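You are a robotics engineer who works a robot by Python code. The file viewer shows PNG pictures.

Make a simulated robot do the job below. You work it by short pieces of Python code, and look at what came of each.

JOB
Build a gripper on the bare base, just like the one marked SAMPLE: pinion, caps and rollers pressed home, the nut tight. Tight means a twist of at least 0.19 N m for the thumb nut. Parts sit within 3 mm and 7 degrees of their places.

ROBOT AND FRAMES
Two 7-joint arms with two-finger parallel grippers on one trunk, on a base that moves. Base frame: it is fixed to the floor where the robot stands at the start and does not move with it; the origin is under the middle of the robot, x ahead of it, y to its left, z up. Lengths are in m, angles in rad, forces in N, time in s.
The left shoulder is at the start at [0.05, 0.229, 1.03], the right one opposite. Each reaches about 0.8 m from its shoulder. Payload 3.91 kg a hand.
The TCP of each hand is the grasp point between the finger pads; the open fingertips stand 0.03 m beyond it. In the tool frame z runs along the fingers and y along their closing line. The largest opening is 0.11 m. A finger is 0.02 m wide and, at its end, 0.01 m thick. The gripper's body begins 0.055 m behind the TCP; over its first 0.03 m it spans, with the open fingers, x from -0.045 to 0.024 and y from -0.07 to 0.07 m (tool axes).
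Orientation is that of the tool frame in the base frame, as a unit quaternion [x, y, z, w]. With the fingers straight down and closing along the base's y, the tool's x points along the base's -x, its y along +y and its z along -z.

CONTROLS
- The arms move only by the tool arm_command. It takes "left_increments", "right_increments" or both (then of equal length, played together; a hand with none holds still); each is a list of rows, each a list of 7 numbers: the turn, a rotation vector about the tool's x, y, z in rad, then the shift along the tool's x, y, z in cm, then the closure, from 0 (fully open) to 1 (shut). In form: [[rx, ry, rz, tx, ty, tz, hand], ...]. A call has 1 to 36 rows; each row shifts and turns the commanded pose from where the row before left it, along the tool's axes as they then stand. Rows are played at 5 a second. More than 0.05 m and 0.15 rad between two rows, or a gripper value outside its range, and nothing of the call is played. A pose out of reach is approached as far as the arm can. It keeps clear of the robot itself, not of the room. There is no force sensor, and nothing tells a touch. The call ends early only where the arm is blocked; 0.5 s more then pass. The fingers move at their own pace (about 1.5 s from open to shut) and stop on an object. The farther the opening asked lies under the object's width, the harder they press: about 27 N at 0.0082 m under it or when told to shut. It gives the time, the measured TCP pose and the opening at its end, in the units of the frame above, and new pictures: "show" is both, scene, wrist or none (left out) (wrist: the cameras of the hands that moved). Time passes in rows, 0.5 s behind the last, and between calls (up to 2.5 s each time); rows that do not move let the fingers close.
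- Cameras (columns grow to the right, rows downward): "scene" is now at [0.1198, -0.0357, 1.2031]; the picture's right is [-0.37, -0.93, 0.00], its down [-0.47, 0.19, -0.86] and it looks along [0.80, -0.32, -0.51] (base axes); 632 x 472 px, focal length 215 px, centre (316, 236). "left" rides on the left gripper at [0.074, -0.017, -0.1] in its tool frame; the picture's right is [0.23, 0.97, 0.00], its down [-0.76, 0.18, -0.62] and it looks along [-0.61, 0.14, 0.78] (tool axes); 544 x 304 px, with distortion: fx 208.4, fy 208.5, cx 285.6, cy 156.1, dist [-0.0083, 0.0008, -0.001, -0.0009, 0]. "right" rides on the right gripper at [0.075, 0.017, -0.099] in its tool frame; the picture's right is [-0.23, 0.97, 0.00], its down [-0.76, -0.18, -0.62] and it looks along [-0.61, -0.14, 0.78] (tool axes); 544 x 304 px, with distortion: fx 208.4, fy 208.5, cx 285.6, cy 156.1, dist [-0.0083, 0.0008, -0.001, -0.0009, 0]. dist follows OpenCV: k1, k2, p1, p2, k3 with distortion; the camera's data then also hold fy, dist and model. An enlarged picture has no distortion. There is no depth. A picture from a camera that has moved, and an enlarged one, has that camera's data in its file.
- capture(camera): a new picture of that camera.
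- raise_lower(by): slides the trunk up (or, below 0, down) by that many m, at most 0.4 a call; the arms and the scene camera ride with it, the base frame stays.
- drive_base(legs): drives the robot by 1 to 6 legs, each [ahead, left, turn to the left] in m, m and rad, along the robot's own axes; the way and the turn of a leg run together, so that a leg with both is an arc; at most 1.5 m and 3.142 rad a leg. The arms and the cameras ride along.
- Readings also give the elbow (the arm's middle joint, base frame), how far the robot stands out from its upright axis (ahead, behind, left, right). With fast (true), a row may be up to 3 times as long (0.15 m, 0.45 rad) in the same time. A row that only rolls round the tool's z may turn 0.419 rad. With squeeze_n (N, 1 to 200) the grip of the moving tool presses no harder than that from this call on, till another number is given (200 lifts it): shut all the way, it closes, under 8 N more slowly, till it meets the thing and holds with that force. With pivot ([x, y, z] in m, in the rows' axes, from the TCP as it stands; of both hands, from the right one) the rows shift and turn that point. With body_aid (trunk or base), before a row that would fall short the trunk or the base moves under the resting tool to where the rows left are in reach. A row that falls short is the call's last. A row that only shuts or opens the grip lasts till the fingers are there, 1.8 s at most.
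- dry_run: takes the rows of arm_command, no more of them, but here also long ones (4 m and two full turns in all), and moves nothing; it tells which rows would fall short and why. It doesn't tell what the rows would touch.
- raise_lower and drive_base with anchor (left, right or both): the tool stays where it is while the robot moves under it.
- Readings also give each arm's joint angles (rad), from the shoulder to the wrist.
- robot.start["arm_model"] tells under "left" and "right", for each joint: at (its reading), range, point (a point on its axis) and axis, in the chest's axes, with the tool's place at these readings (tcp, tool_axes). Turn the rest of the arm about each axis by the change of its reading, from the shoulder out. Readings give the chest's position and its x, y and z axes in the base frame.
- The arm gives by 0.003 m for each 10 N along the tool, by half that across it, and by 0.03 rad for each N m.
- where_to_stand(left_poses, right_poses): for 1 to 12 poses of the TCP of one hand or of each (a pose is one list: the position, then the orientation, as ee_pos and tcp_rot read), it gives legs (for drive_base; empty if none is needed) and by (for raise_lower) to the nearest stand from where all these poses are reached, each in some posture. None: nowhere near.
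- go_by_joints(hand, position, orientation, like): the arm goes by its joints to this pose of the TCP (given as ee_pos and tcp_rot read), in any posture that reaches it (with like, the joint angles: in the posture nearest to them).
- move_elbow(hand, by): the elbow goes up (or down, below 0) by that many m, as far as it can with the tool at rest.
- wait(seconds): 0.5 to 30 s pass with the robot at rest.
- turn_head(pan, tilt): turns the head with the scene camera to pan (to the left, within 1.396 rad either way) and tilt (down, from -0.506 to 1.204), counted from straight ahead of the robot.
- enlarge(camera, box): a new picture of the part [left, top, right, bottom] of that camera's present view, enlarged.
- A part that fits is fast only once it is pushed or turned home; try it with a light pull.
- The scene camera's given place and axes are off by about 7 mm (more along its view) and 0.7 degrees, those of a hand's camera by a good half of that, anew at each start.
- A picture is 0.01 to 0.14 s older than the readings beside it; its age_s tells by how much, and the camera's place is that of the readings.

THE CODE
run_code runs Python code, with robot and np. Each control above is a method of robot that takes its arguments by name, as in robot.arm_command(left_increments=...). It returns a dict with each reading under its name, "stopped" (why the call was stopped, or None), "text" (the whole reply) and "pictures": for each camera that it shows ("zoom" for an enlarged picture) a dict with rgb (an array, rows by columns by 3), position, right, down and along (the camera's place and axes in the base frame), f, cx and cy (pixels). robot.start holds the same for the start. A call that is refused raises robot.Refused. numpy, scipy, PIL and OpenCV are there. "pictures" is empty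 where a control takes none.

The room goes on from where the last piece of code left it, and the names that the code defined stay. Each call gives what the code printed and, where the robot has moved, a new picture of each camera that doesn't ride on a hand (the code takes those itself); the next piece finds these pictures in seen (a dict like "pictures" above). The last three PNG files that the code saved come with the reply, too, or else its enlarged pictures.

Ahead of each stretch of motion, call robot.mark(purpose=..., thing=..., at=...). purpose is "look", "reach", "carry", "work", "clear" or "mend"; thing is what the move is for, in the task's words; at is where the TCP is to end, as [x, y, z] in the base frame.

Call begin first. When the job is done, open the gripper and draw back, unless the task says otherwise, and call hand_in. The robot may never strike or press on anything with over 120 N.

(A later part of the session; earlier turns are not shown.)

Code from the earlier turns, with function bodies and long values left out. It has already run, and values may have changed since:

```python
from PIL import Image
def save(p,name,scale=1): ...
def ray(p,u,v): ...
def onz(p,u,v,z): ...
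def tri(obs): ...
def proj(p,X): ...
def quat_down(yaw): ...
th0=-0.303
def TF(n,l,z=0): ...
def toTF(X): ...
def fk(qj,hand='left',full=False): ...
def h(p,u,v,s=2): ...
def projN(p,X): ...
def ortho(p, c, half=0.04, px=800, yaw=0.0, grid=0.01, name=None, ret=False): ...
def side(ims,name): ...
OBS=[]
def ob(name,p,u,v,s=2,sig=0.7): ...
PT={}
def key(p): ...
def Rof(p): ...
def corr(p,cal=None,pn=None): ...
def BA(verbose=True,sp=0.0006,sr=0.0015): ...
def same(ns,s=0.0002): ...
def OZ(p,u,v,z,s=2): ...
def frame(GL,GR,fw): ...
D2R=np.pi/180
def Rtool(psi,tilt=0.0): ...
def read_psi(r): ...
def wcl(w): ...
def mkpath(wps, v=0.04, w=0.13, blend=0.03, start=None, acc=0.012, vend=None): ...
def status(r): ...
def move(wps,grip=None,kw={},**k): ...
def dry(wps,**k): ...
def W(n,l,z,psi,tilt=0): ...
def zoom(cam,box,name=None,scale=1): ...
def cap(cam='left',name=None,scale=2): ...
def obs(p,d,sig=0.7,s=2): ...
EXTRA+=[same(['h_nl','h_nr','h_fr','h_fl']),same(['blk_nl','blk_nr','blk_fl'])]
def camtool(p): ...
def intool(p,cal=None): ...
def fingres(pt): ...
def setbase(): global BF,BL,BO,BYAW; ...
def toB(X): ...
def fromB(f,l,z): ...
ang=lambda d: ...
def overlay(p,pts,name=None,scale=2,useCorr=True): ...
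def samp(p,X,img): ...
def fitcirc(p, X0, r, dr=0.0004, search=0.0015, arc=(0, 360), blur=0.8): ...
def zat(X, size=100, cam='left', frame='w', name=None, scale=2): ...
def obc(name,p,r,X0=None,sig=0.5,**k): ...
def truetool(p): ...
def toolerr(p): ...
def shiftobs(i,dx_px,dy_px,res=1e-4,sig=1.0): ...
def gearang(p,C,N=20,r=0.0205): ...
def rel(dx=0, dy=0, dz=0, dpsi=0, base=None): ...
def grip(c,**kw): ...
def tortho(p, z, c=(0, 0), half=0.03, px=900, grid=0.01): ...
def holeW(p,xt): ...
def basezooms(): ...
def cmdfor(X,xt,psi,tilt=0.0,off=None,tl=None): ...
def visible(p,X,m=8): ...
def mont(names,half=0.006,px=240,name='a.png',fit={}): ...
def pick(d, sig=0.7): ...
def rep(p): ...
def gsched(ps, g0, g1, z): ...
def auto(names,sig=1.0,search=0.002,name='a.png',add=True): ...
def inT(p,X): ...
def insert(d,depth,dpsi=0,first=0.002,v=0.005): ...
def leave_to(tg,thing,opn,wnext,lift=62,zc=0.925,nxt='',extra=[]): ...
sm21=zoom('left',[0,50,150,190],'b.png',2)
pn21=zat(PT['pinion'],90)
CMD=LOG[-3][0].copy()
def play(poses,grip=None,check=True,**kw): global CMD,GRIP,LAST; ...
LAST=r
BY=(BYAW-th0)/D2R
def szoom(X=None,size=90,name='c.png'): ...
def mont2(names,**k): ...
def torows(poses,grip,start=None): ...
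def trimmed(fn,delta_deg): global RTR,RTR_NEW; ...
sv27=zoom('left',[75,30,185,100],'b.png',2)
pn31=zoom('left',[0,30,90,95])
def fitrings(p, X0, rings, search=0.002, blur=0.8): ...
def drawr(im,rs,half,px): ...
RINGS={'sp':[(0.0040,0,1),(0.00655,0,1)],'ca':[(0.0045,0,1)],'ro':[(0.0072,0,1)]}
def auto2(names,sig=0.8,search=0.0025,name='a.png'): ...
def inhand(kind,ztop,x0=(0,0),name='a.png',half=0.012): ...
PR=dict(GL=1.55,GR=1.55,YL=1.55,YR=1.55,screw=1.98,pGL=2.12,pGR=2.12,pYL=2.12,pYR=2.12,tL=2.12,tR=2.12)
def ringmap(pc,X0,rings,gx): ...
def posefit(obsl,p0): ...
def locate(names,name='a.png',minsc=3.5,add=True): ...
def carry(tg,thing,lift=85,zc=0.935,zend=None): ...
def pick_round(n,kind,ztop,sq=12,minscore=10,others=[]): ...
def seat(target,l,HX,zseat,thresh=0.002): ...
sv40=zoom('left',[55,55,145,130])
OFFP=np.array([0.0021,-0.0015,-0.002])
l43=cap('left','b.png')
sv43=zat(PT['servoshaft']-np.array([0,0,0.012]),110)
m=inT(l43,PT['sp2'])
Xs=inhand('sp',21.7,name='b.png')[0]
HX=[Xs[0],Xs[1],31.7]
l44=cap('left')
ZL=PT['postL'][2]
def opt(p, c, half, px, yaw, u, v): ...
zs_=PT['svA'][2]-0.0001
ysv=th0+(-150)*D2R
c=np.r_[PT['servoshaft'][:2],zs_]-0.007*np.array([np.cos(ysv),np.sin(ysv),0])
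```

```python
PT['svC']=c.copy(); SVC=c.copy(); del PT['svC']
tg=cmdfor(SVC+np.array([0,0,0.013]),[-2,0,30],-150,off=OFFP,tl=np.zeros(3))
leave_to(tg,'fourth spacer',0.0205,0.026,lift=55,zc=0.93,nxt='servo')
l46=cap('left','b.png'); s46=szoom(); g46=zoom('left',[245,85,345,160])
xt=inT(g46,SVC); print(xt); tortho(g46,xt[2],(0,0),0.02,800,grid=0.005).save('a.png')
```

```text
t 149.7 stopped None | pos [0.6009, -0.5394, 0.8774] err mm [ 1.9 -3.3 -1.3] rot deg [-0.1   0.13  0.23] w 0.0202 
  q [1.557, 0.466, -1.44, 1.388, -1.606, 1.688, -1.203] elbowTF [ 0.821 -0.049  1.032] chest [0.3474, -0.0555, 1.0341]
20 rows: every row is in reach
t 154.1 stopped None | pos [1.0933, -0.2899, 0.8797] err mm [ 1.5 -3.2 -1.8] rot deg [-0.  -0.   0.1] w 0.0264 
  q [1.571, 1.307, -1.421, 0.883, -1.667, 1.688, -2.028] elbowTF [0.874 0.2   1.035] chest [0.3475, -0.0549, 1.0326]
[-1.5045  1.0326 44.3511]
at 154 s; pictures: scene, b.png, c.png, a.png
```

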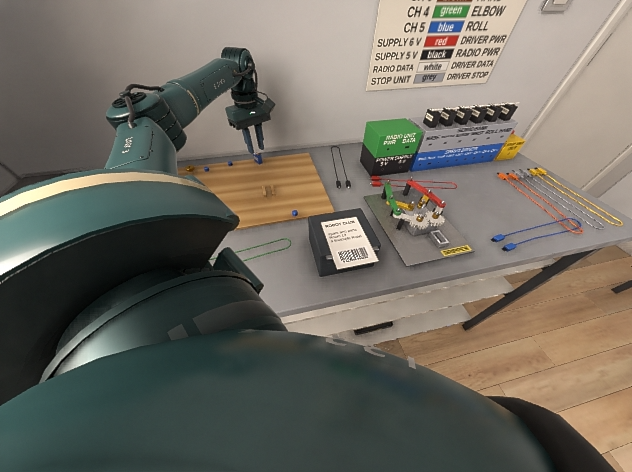

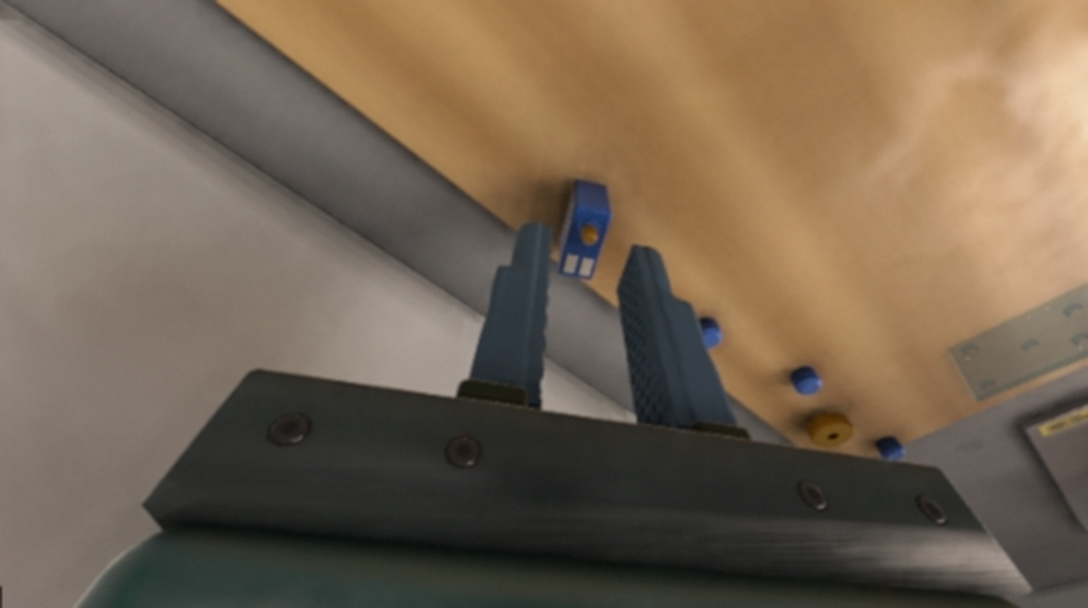

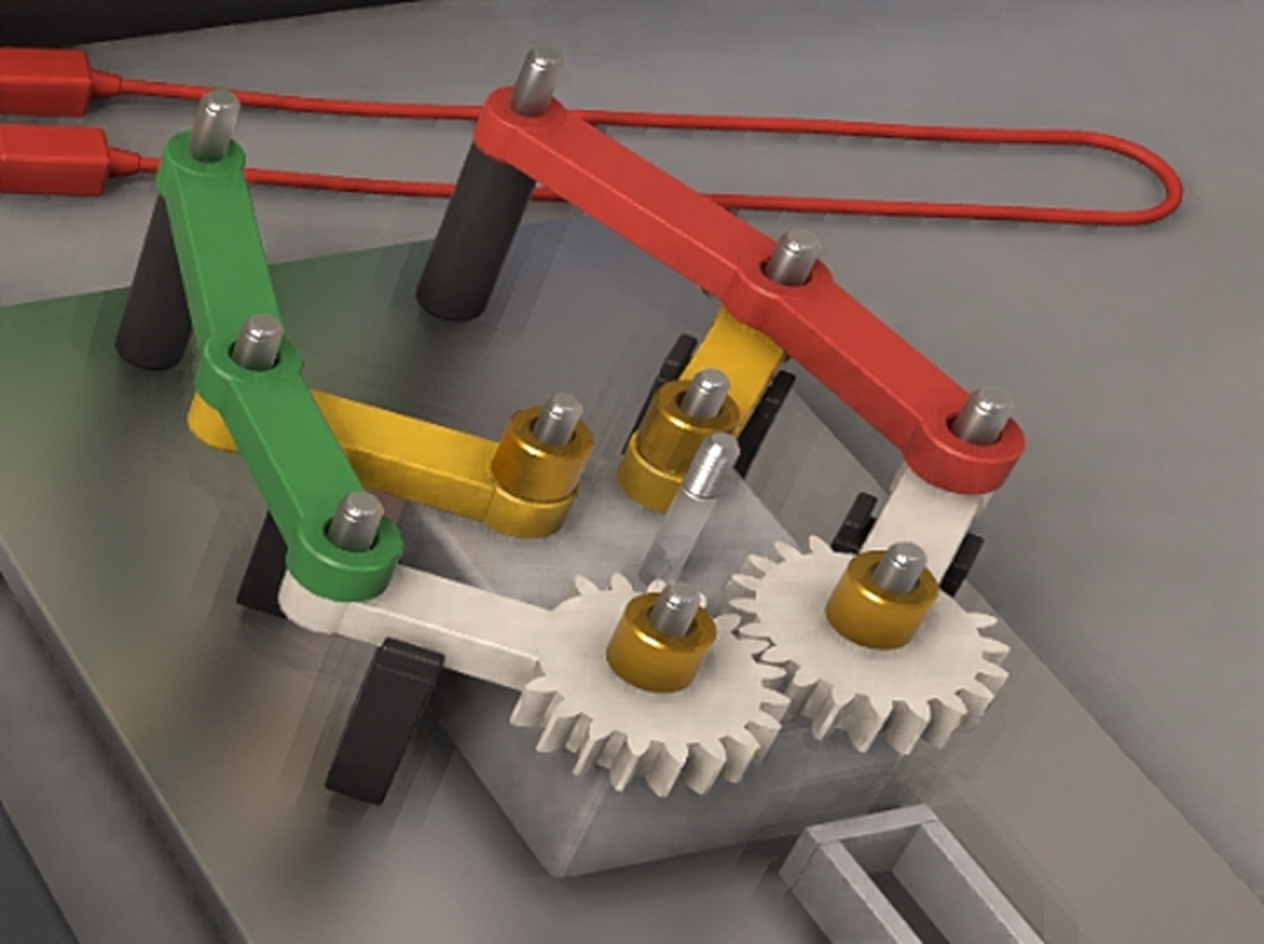

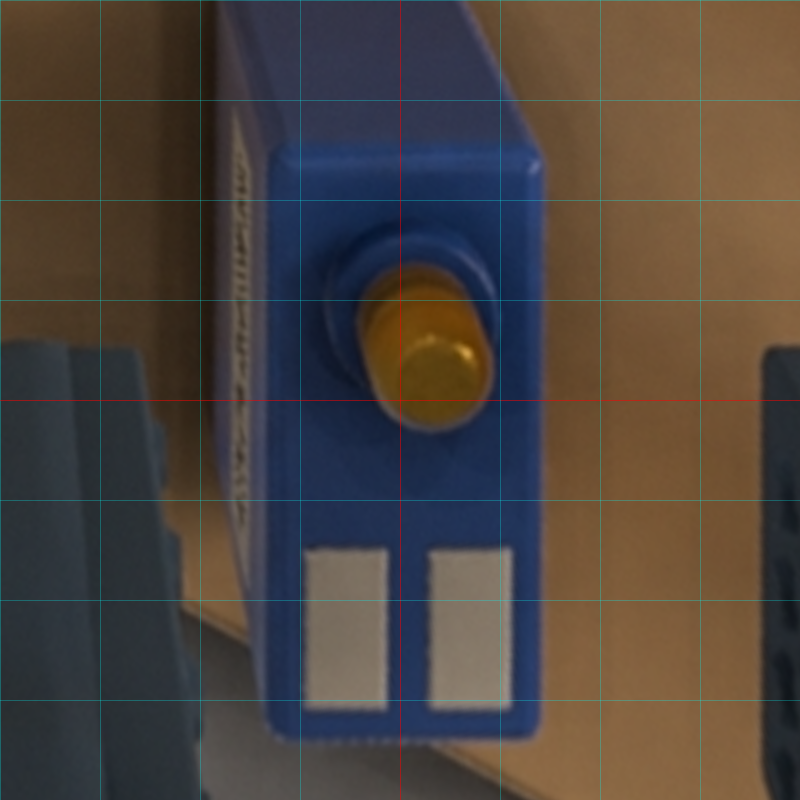

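```python
import inspect
move([rel(0,0.4,-27.3)],v=0.012,acc=0.005,vend=0.004)
g47=cap('left','a.png')
side([tortho(g47,17,(0,0),0.025,700,0.005)],'b.png')
```

```text
t 155.6 stopped None | pos [1.0929, -0.289, 0.8525] err mm [ 1.1 -2.7 -1.7] rot deg [-0.  -0.   0.1] w 0.0264 
  q [1.503, 1.312, -1.429, 0.894, -1.632, 1.62, -2.023] elbowTF [0.869 0.2   1.03 ] chest [0.3474, -0.0549, 1.0326]
at 156 s; pictures: scene, a.png, b.png
```

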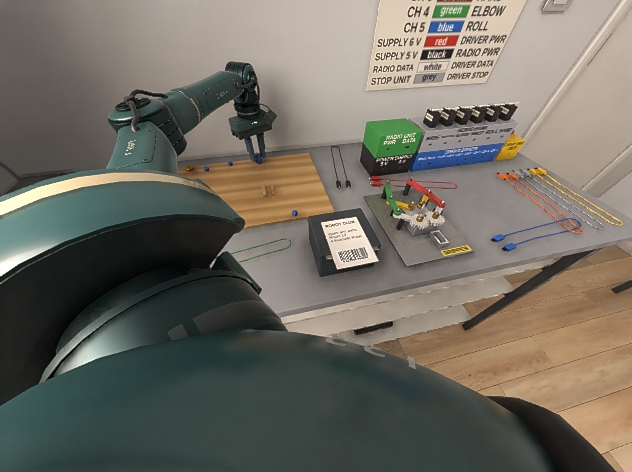

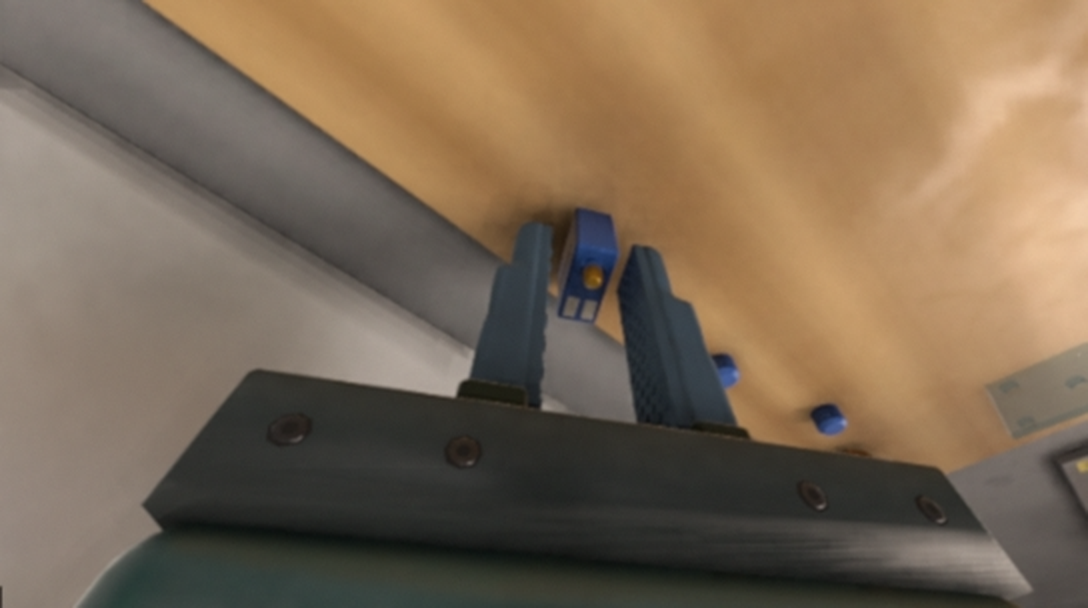

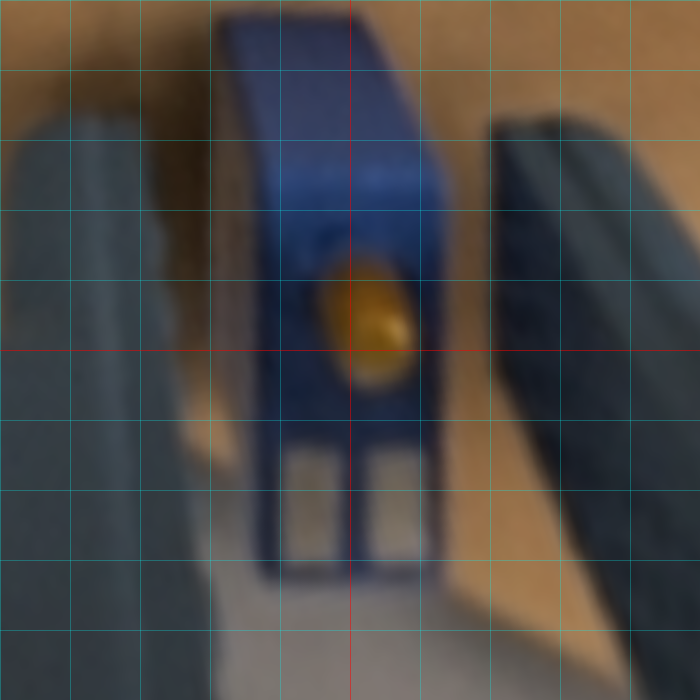

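```python
grip(1.0,squeeze_n=15)
g48=cap('left')
z48=zoom('left',[262,85,337,175],'a.png',1)
side([tortho(z48,17,(-2,0),0.02,640,0.005),tortho(z48,45,(5,0),0.02,640,0.005)],'b.png')
```

```text
t 156.8 stopped None | pos [1.0929, -0.2888, 0.8524] err mm [ 1.1 -2.5 -1.8] rot deg [-0.  -0.   0.1] w 0.0131 
  q [1.503, 1.314, -1.429, 0.894, -1.632, 1.618, -2.023] elbowTF [0.87  0.201 1.028] chest [0.3474, -0.0549, 1.0326]
at 157 s; pictures: scene, a.png, b.png
```

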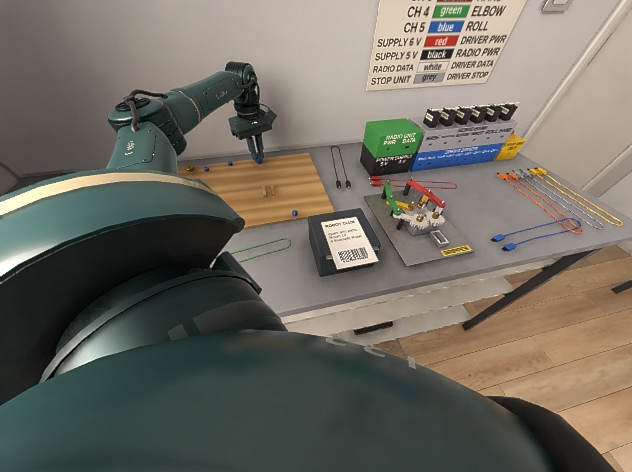

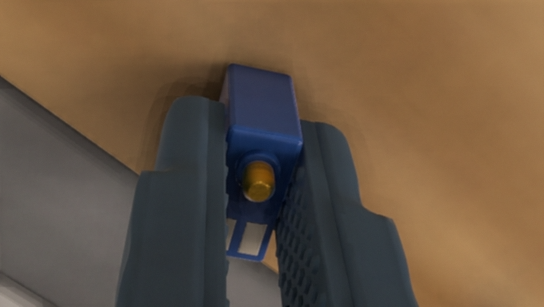

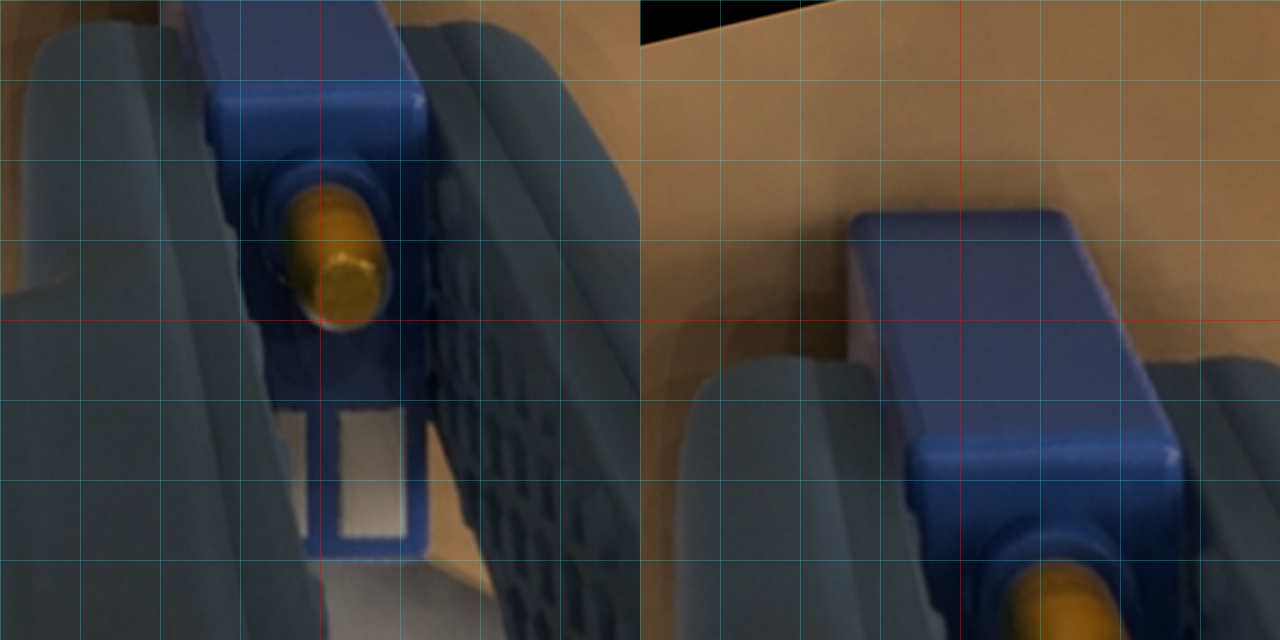

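```python
HXs=np.array([-2.5,-0.1,45.0])
tg=cmdfor(fromB(-37.85,-20.16,824.4),HXs,BY)
print(tg)
carry(tg,'servo',lift=85,zc=0.94,zend=0.853)
print([n for n in PT])
l49=locate(['GL','GR','YL','YR','screw','pGL','pYL','pGR','pYR','tL','tR'] if 'screw' in PT else [n for n in PR])
save(l49,'b.png',2)
print(toB(holeW(l49,HXs)))
```

```text
[ 0.5648 -0.527   0.8702  0.998   0.    ]
t 162.8 stopped None | pos [0.5661, -0.5305, 0.8685] err mm [ 1.3 -3.5 -1.7] rot deg [-0.03 -0.23  0.15] w 0.0131 
  q [1.585, 0.422, -1.489, 1.442, -1.573, 1.66, 2.053] elbowTF [ 0.815 -0.061  1.036] chest [0.3458, -0.0543, 1.0279]
['GL', 'GR', 'YL', 'YR', 'bd_br', 'bd_fl', 'cap1', 'cap2', 'cap3', 'cap4', 'gear1', 'gear1pin', 'gear2', 'gear2pin', 'grnend', 'grnmid', 'grnpin', 'pinion', 'postL', 'postR', 'redend', 'redmid', 'redpin', 'roller1', 'roller2', 's_GL', 's_GR', 's_YL', 's_capGL', 's_capYL', 's_nut', 's_pinion', 's_rollL', 'servoshaft', 'sp1', 'sp2', 'sp3', 'sp4', 'yel1', 'yel1pin', 'yel2', 'yel2pin', 'nut', 's_capGR', 's_capYR', 's_rollR', 'blk_fl', 'blk_nl', 'blk_nr', 'h_fl', 'h_fr', 'h_nl', 'h_nr', 'screw', 'gear1b', 'pGL', 'pYL', 'pGR', 'pYR', 'tL', 'tR', 'svA', 'svB']
used ['GL', 'GR', 'pGR'] of 4 res [0.8 1.5 0.4]
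toolerr [ 1.51 -2.49 -1.22] [-0.18 -0.15  0.26] PN [ 1.05  0.16  0.29 -0.21 -0.76  2.1 ]
[-37.9884 -20.9542 823.9738]
at 163 s; pictures: scene, a.png, b.png
```

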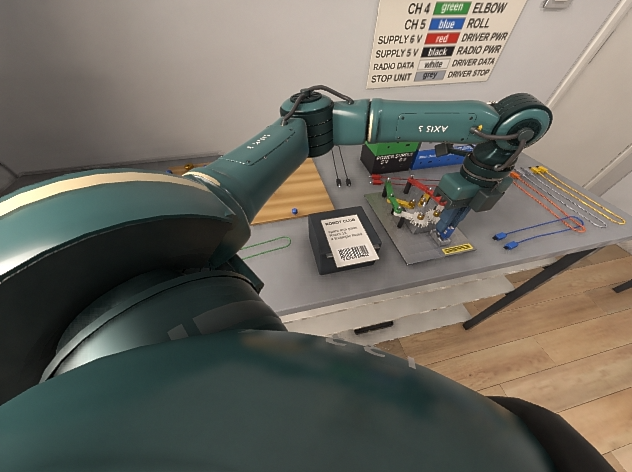

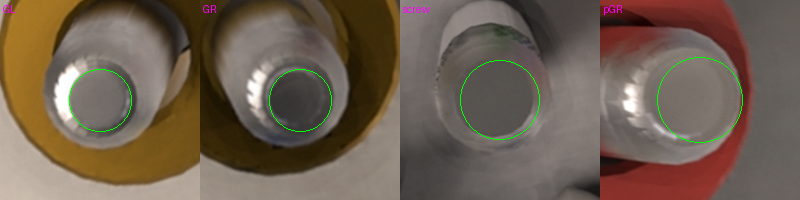

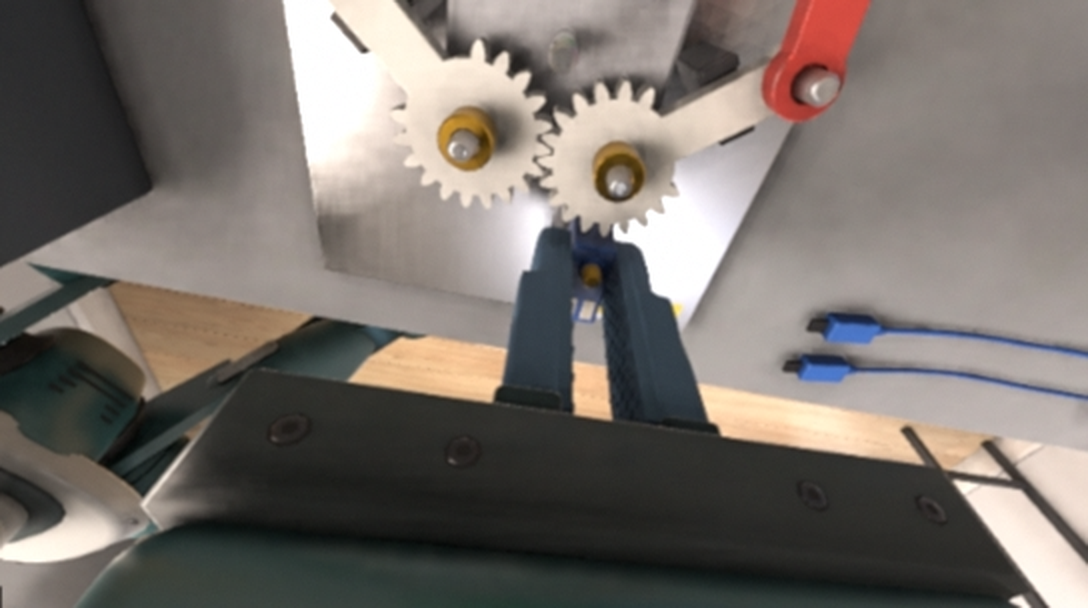

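```python
sz=zoom('scene',[420,205,480,250],'a.png',2)
z=zoom('left',[262,95,337,150],'b.png',2)
zz=zat(np.array([-2.5,0,17])/1000,90,frame='t')
side([tortho(zz,17,(-2,0),0.02,640,0.005)],'c.png')
```

```text
at 163 s; pictures: a.png, b.png, c.png
```

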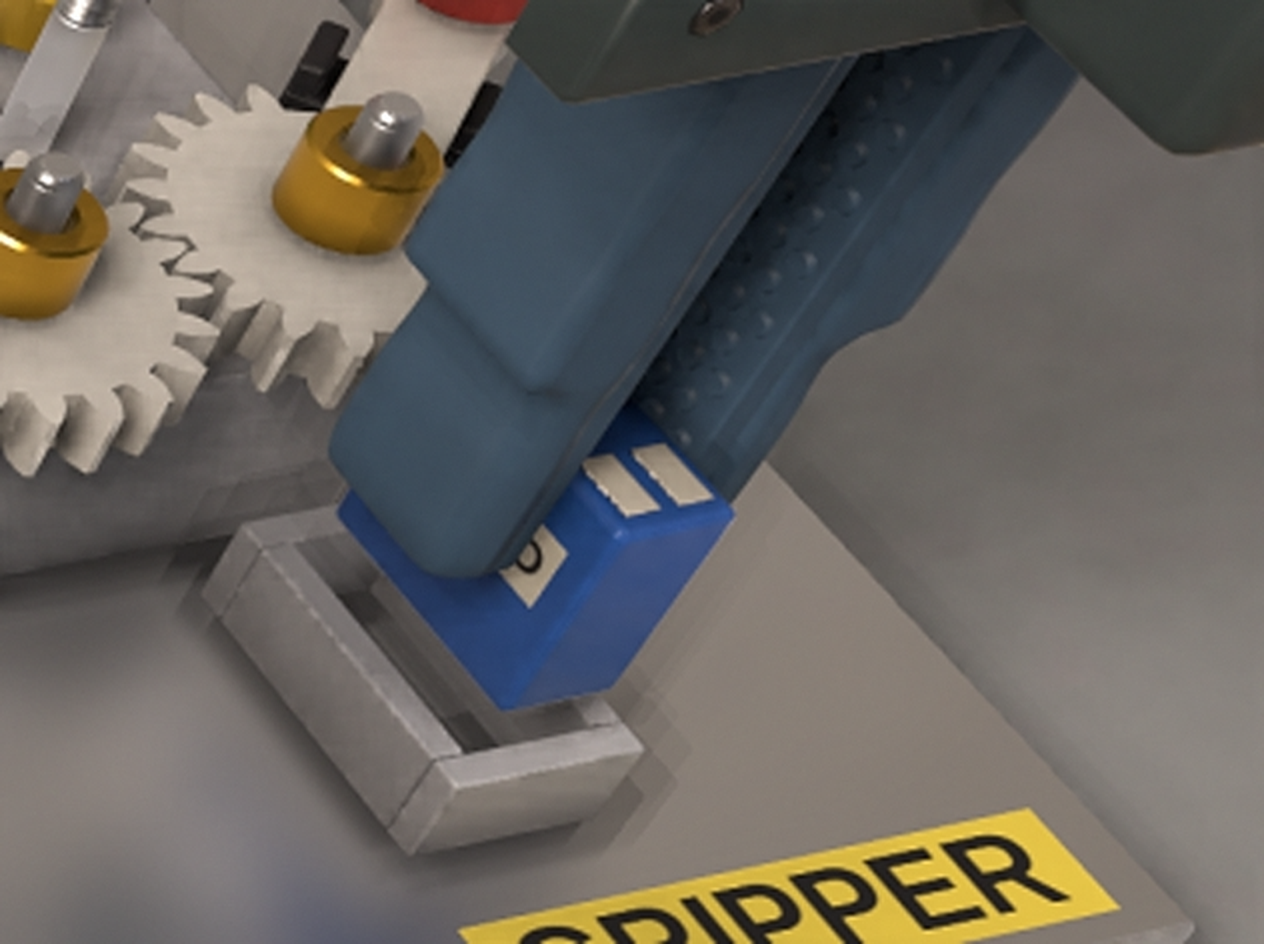

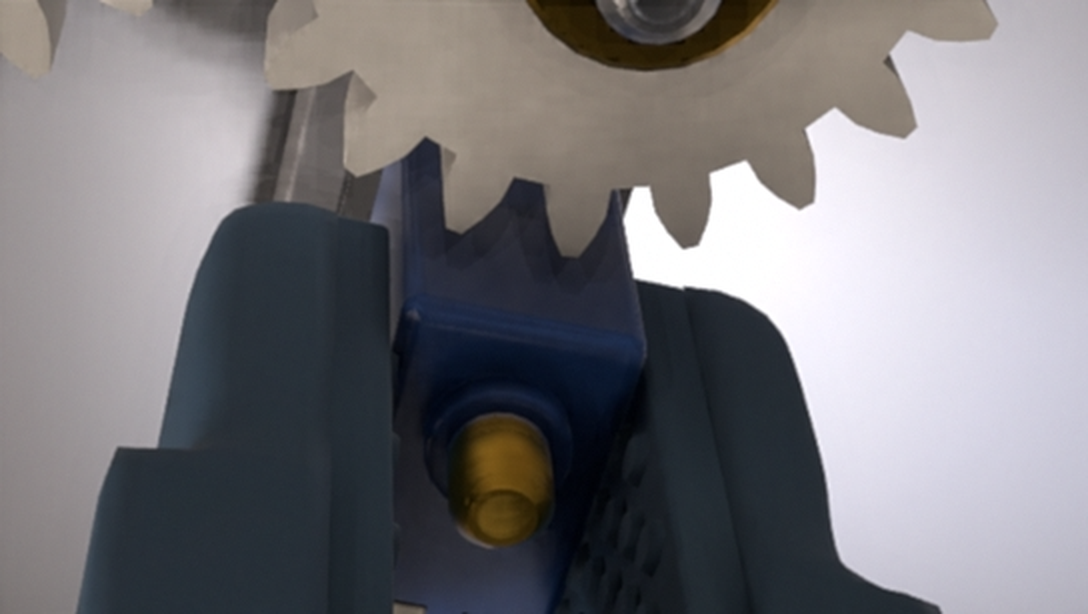

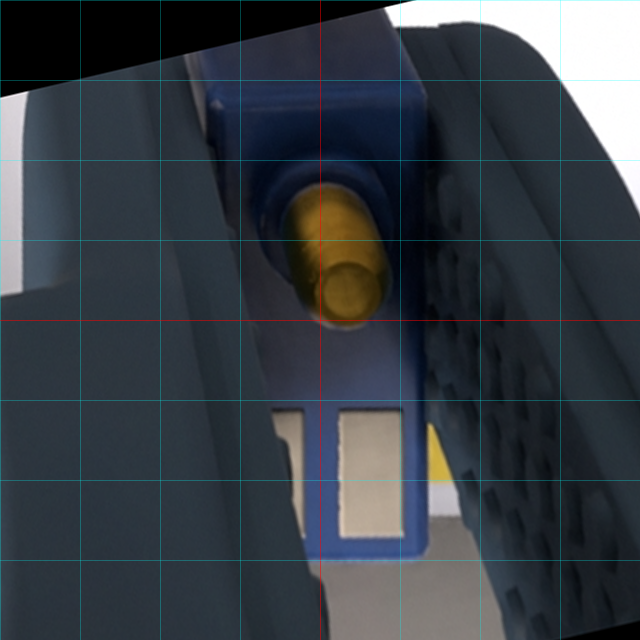

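```python
pc=corr(sz)
def sB(u,v,z): return np.round(toB(onz(pc,u/2-0.25,v/2-0.25,z/1000)),2)
for n,(u,v,z_) in dict(sv_nl=(503,709,824.0),sv_nr=(611,688,824.0),sv_fl=(338,516,824.0),in_nl=(463,752,819.9),in_nr=(588,727,819.9),in_fl=(292,543,819.9),out_nl=(455,785,819.9),out_nr=(643,748,819.9),out_fl=(243,524,819.9)).items():
    try: print(n,sB(u,v,z_))
    except Exception as e: print(n,e)
for n in ['h_nl','h_nr','h_fl','h_fr']: print(n,np.round(toB(PT[n]),2))
im=ortho(corr(z),fromB(-30,-20.16,819.9),0.016,800,BYAW,grid=0.002); im.save('a.png')
```

```text
sv_nl [-51.61 -16.64 824.  ]
sv_nr [-51.73 -29.53 824.  ]
sv_fl [-23.06 -16.22 824.  ]
in_nl [-53.21 -12.81 819.9 ]
in_nr [-53.28 -27.81 819.9 ]
in_fl [-22.48 -12.85 819.9 ]
out_nl [-56.97  -9.24 819.9 ]
out_nr [-57.19 -31.63 819.9 ]
out_fl [-18.7   -9.27 819.9 ]
h_nl [-53.26 -12.64 819.86]
h_nr [-53.22 -27.85 819.98]
h_fl [-22.49 -12.46 819.84]
h_fr [-22.43 -27.77 819.92]
at 163 s; pictures: a.png
```

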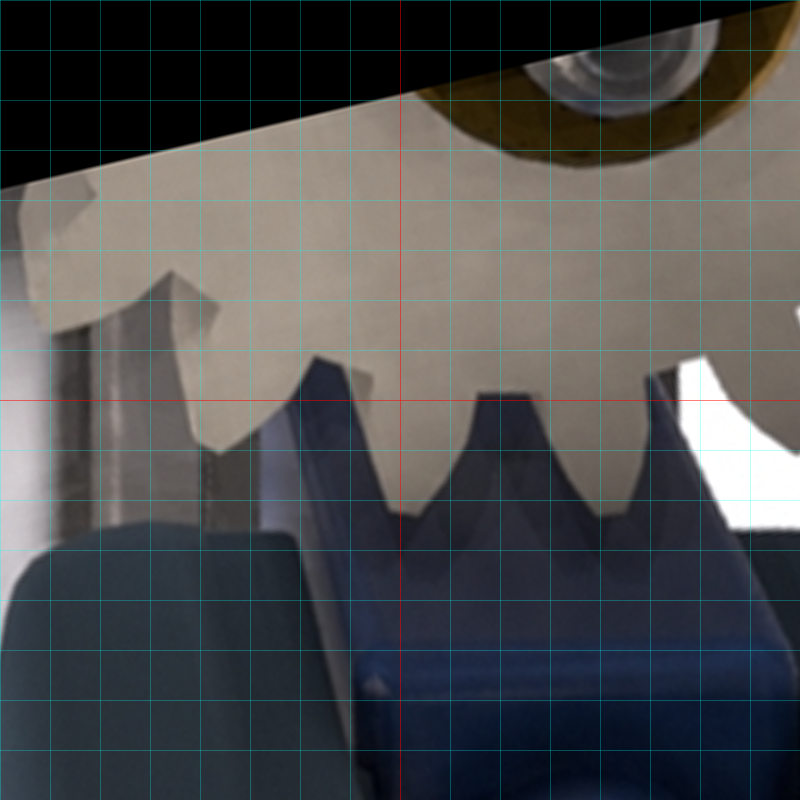

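```python
t=CMD.copy(); t[:3]+=BL*0.0013+BF*0.0000+np.array([0,0,-0.003]); t[3]-=0.2
move([t],v=0.002,acc=0.002)
sz=zoom('scene',[425,212,465,242],'a.png',2); pc=corr(sz)
l50=locate(['GL','GR','pGR','screw'],name='c.png'); print(toB(holeW(l50,HXs)))
z=zoom('left',[262,95,337,150])
im=ortho(corr(z),fromB(-30,-20.16,819.9),0.016,800,BYAW,grid=0.002); im.save('b.png')
```

```text
t 163.5 stopped None | pos [0.567, -0.5287, 0.8667] err mm [ 1.9 -3.  -0.5] rot deg [-0.03 -0.23  0.35] w 0.0131 
  q [1.58, 0.428, -1.491, 1.449, -1.576, 1.656, 2.054] elbowTF [ 0.813 -0.062  1.032] chest [0.3458, -0.0543, 1.0279]
used ['GL', 'pGR', 'screw'] of 4 res [0.3 0.5 0.2]
toolerr [ 1.76 -2.28 -0.13] [-0.35 -0.13  0.03] PN [ 0.27 -0.95  0.07 -1.48 -0.08 -4.55]
[-37.7899 -19.4875 822.0635]
at 164 s; pictures: scene, a.png, c.png, b.png
```

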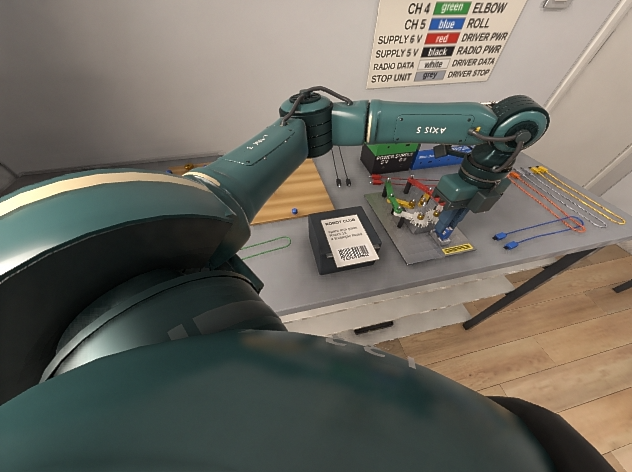

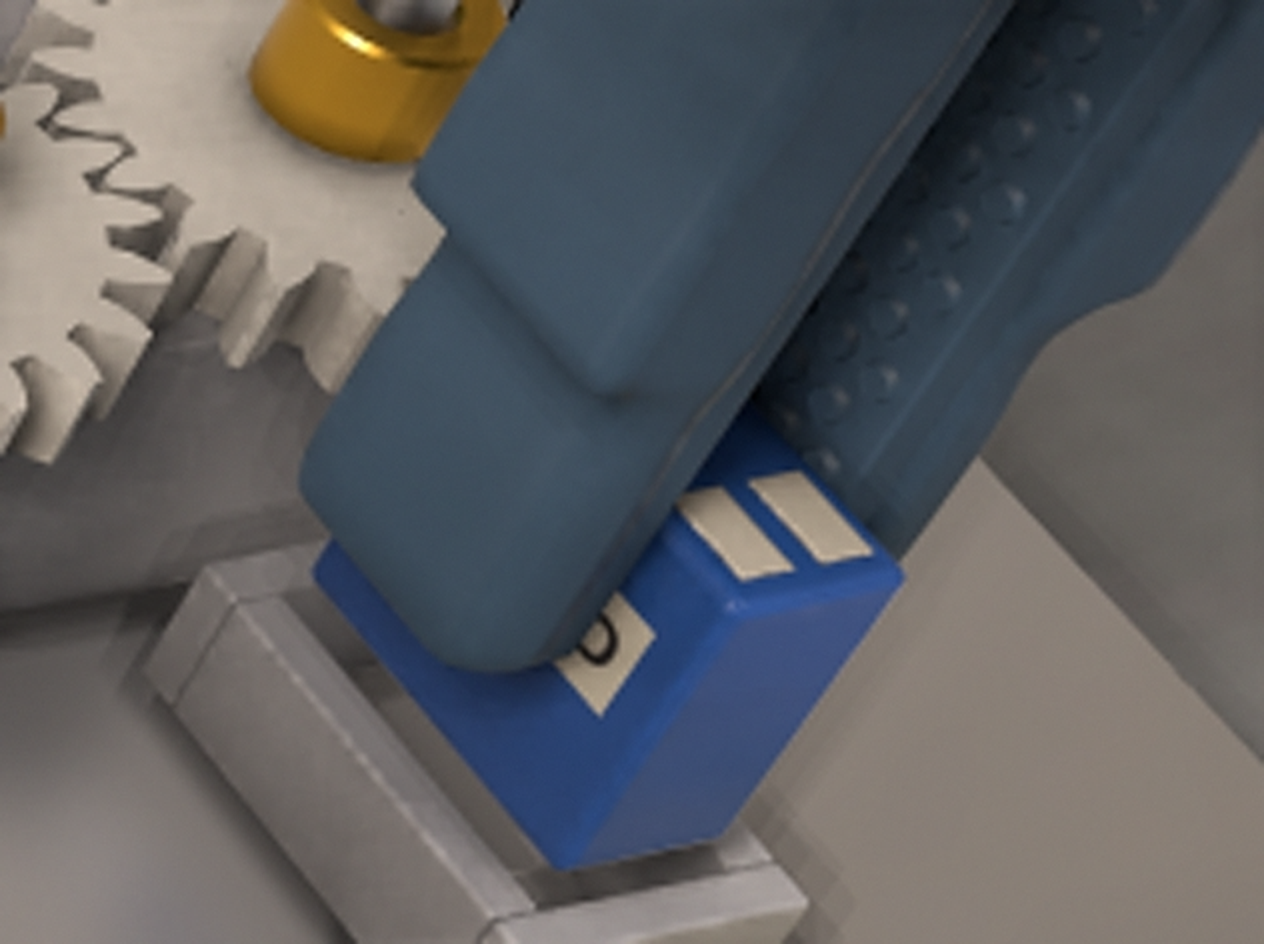

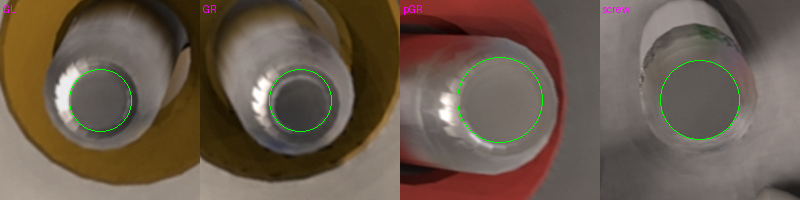

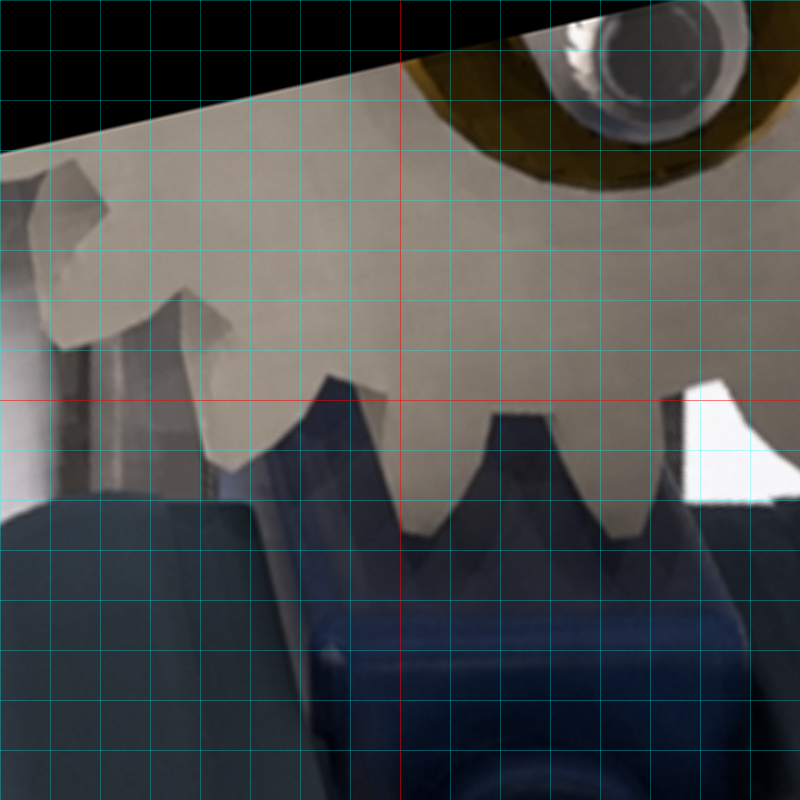

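```python
for z_ in (822.0,823.0):
  print(z_,[ (n,sB(u,v,z_)) for n,(u,v) in dict(sv_nl=(562,870),sv_nr=(724,837),sv_fl=(313,578)).items()])
print([ (n,sB(u,v,819.9)) for n,(u,v) in dict(in_nl=(535,908),in_nr=(722,870),in_fl=(280,596)).items()])
print(toB(pc['position']))
```

```text
822.0 [('sv_nl', array([-51.95, -14.75, 822.  ])), ('sv_nr', array([-51.95, -27.74, 822.  ])), ('sv_fl', array([-23.16, -14.22, 822.  ]))]
823.0 [('sv_nl', array([-52.58, -13.79, 823.  ])), ('sv_nr', array([-52.59, -26.75, 823.  ])), ('sv_fl', array([-23.88, -13.26, 823.  ]))]
[('in_nl', array([-53.23, -12.76, 819.9 ])), ('in_nr', array([-53.26, -27.75, 819.9 ])), ('in_fl', array([-22.67, -12.81, 819.9 ]))]
[-283.2501  330.7585 1183.7024]
at 164 s; pictures: none, as the robot has not moved
```

```python
t=CMD.copy(); t[2]-=0.0153
move([t],v=0.003,acc=0.0015,vend=0.002)
sz=zoom('scene',[425,212,470,246],'a.png',2); pc=corr(sz)
l51=locate(['GL','GR','pGR','screw'],name='c.png'); print(toB(holeW(l51,HXs)))
zz=zat(np.array([-2.5,0,17])/1000,90,frame='t')
side([tortho(zz,17,(-2,0),0.02,640,0.005)],'b.png')
```

```text
t 165.0 stopped None | pos [0.5673, -0.5281, 0.8522] err mm [ 2.2 -2.4  0.3] rot deg [-0.15 -0.21  0.35] w 0.0131 
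  q [1.555, 0.428, -1.501, 1.45, -1.595, 1.632, 2.054] elbowTF [ 0.817 -0.06   1.024] chest [0.3457, -0.0539, 1.0279]
used ['GL', 'pGR', 'screw'] of 4 res [1.  0.4 0.6]
toolerr [ 1.67 -2.84  1.45] [-0.98 -0.13  0.11] PN [  1.08  -0.31   0.29 -10.36  -0.82  -1.29]
[-37.5728 -20.5297 808.3381]
at 165 s; pictures: scene, a.png, c.png, b.png
```

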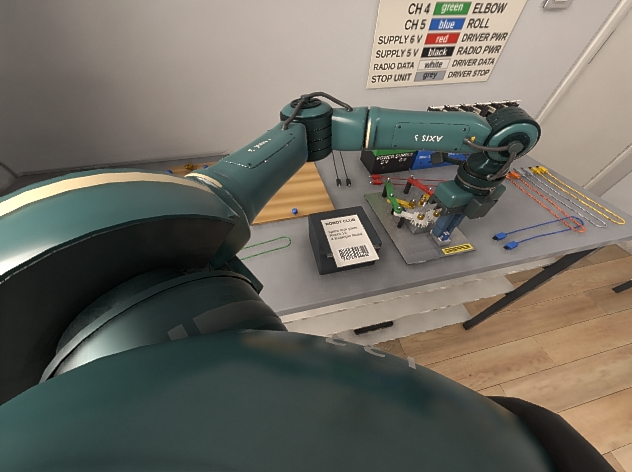

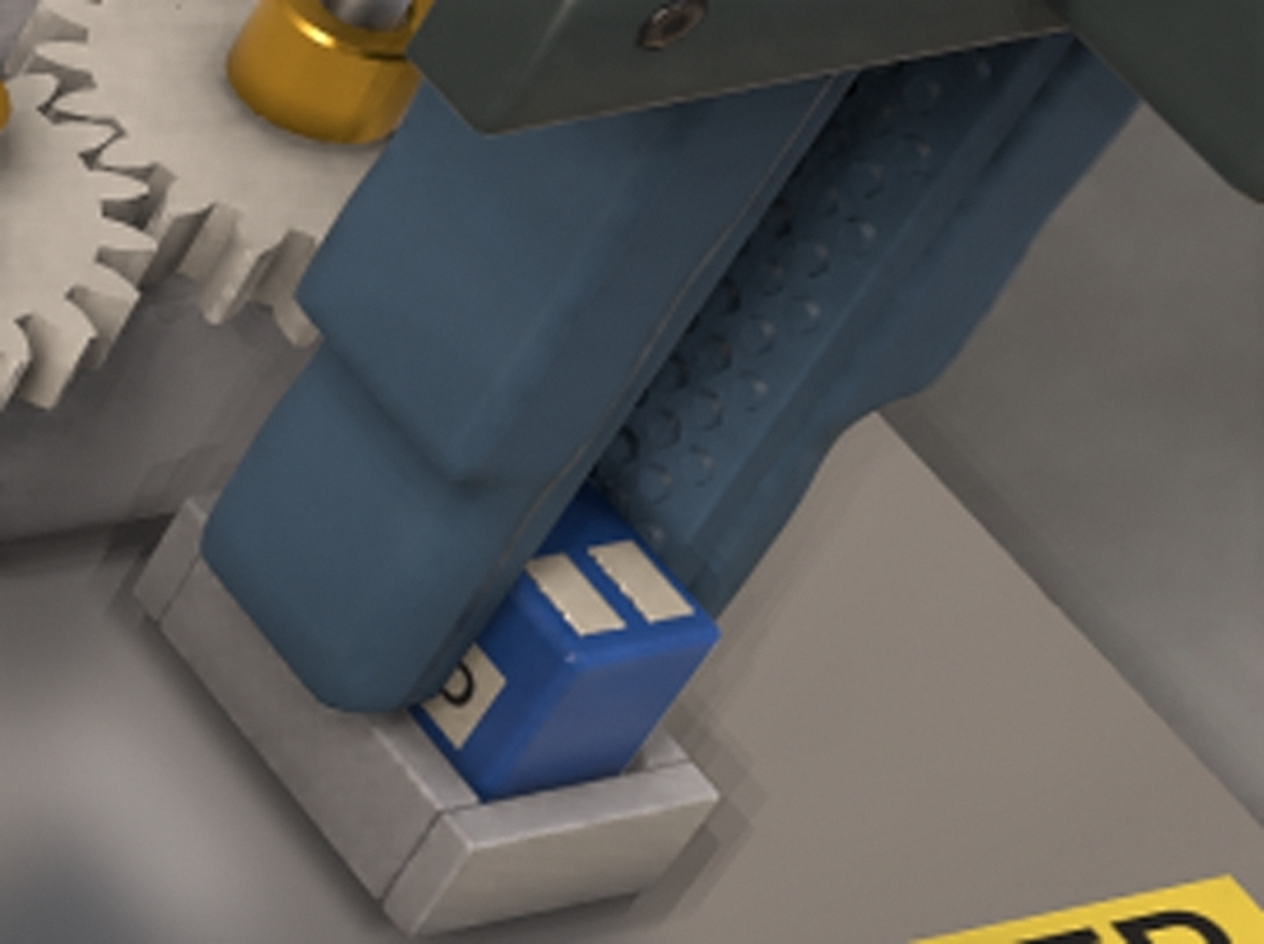

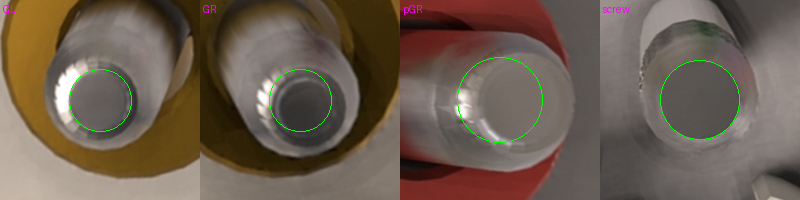

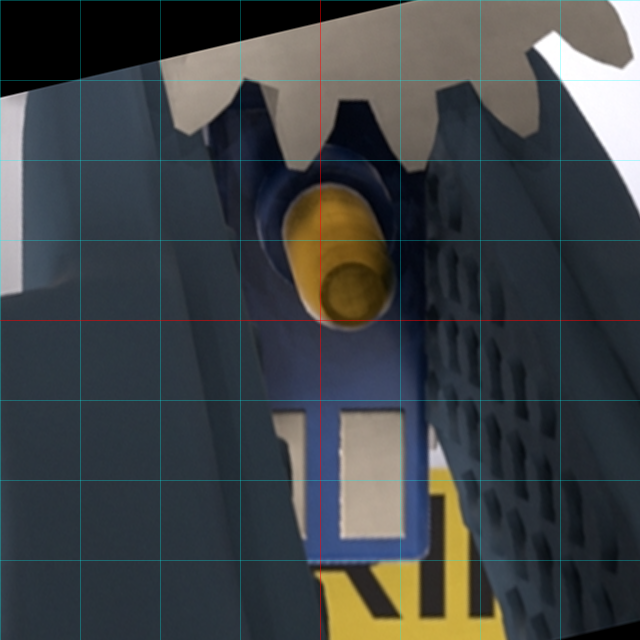

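```python
for z_ in (835.5,836.4,837.3):
  print(z_,[sB(u,v,z_)[:2] for (u,v) in [(585,635),(693,614)]])
print(toTF(PT['pinion']),toTF(PT['s_pinion']), RINGS)
ims=[]
for p in (pn21,pn31):
    print(toTF(corr(p)['position']),p['cmd'])
    X=PT['pinion'].copy(); X[2]=0.8165
    ims.append(ortho(corr(p),X,0.018,600,th0,grid=0.005))
side(ims,'a.png')
side([Image.fromarray(pn21['rgb']),Image.fromarray(pn31['rgb'])],'b.png')
save(sm21,'c.png',2)
```

```text
835.5 [array([-50.13, -16.51]), array([-50.19, -26.13])]
836.4 [array([-50.73, -15.61]), array([-50.79, -25.2 ])]
837.3 [array([-51.34, -14.71]), array([-51.39, -24.28])]
[0.8745 0.2212 0.8223] [0.9761 0.4326 0.8525] {'sp': [(0.004, 0, 1), (0.00655, 0, 1)], 'ca': [(0.0045, 0, 1)], 'ro': [(0.0072, 0, 1)]}
[1.0027 0.2739 0.9654] [  0.9679  -0.0062   0.8691 -23.8684   0.    ]
[1.0395 0.2016 0.96  ] [ 1.0093 -0.1794  0.8663 57.2391  0.    ]
at 165 s; pictures: a.png, b.png, c.png
```

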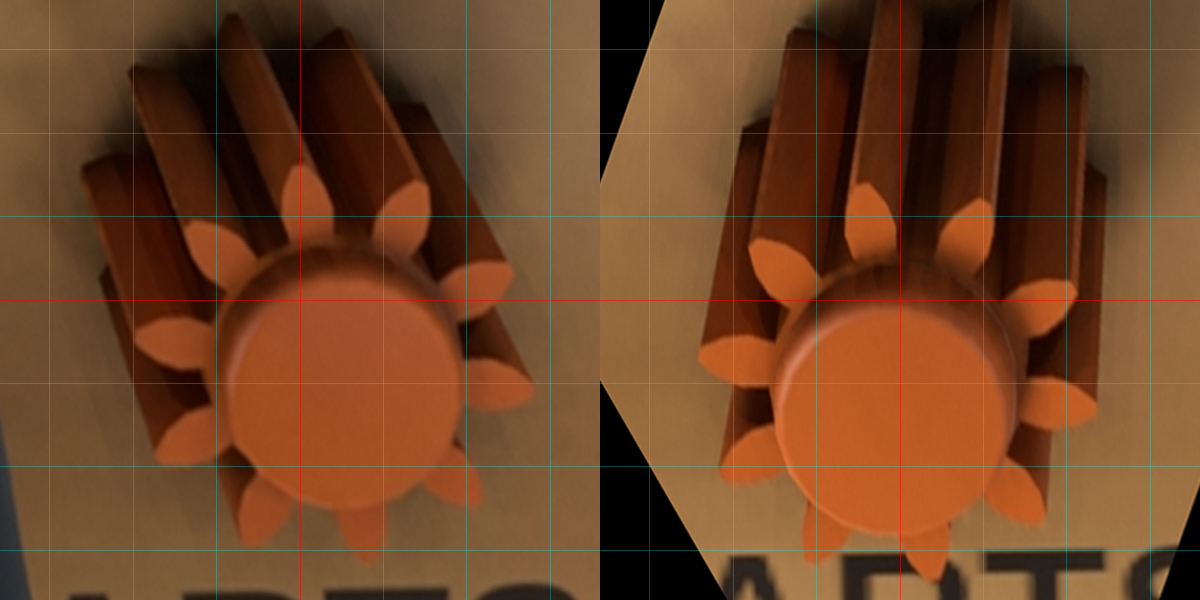

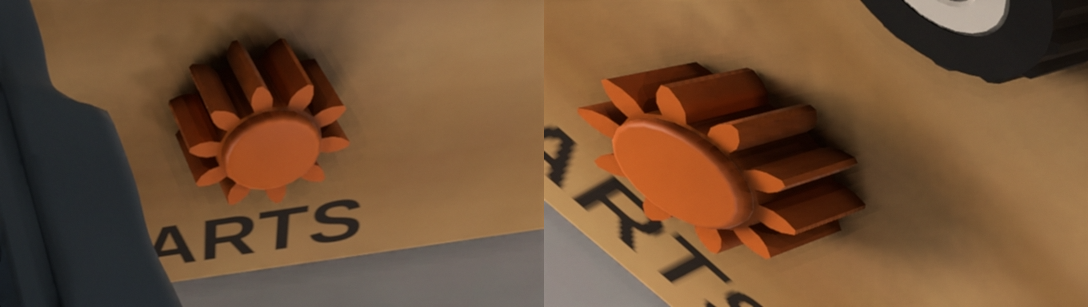

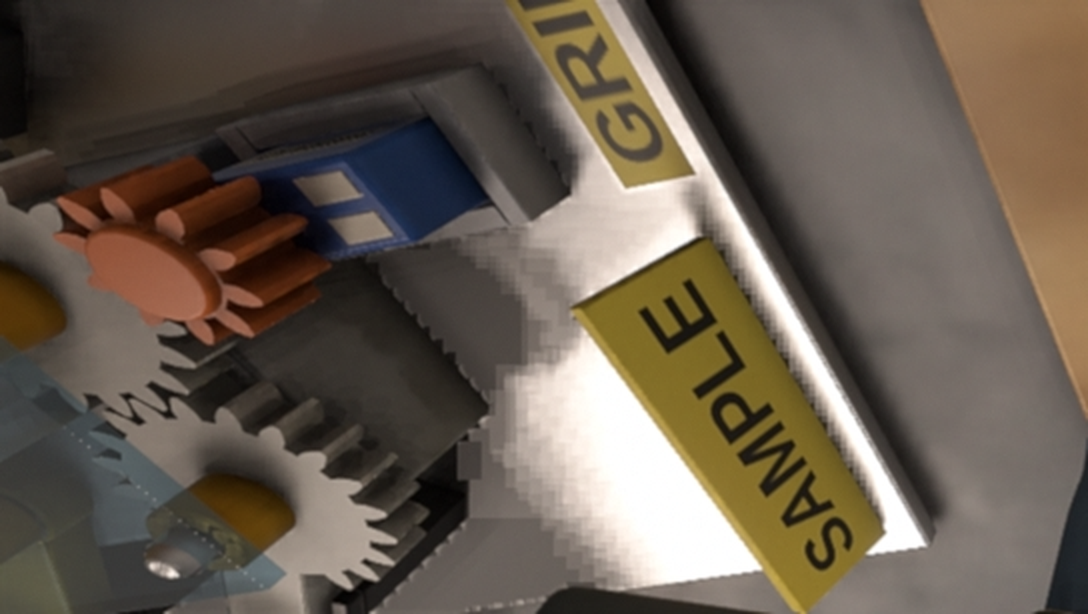

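```python
print(intool(zz)['position'])
ims=[]
for zs_ in (843.5,845.5):
    ims.append(ortho(corr(zz),fromB(-30.5,-20.3,zs_),0.012,600,BYAW,grid=0.002))
side(ims,'a.png')
side([tortho(z48,z_,(4.5,0),0.008,400,0.002) for z_ in (15,9,7)],'b.png')
```

```text
[ 0.0725 -0.0223 -0.0952]
at 165 s; pictures: a.png, b.png
```

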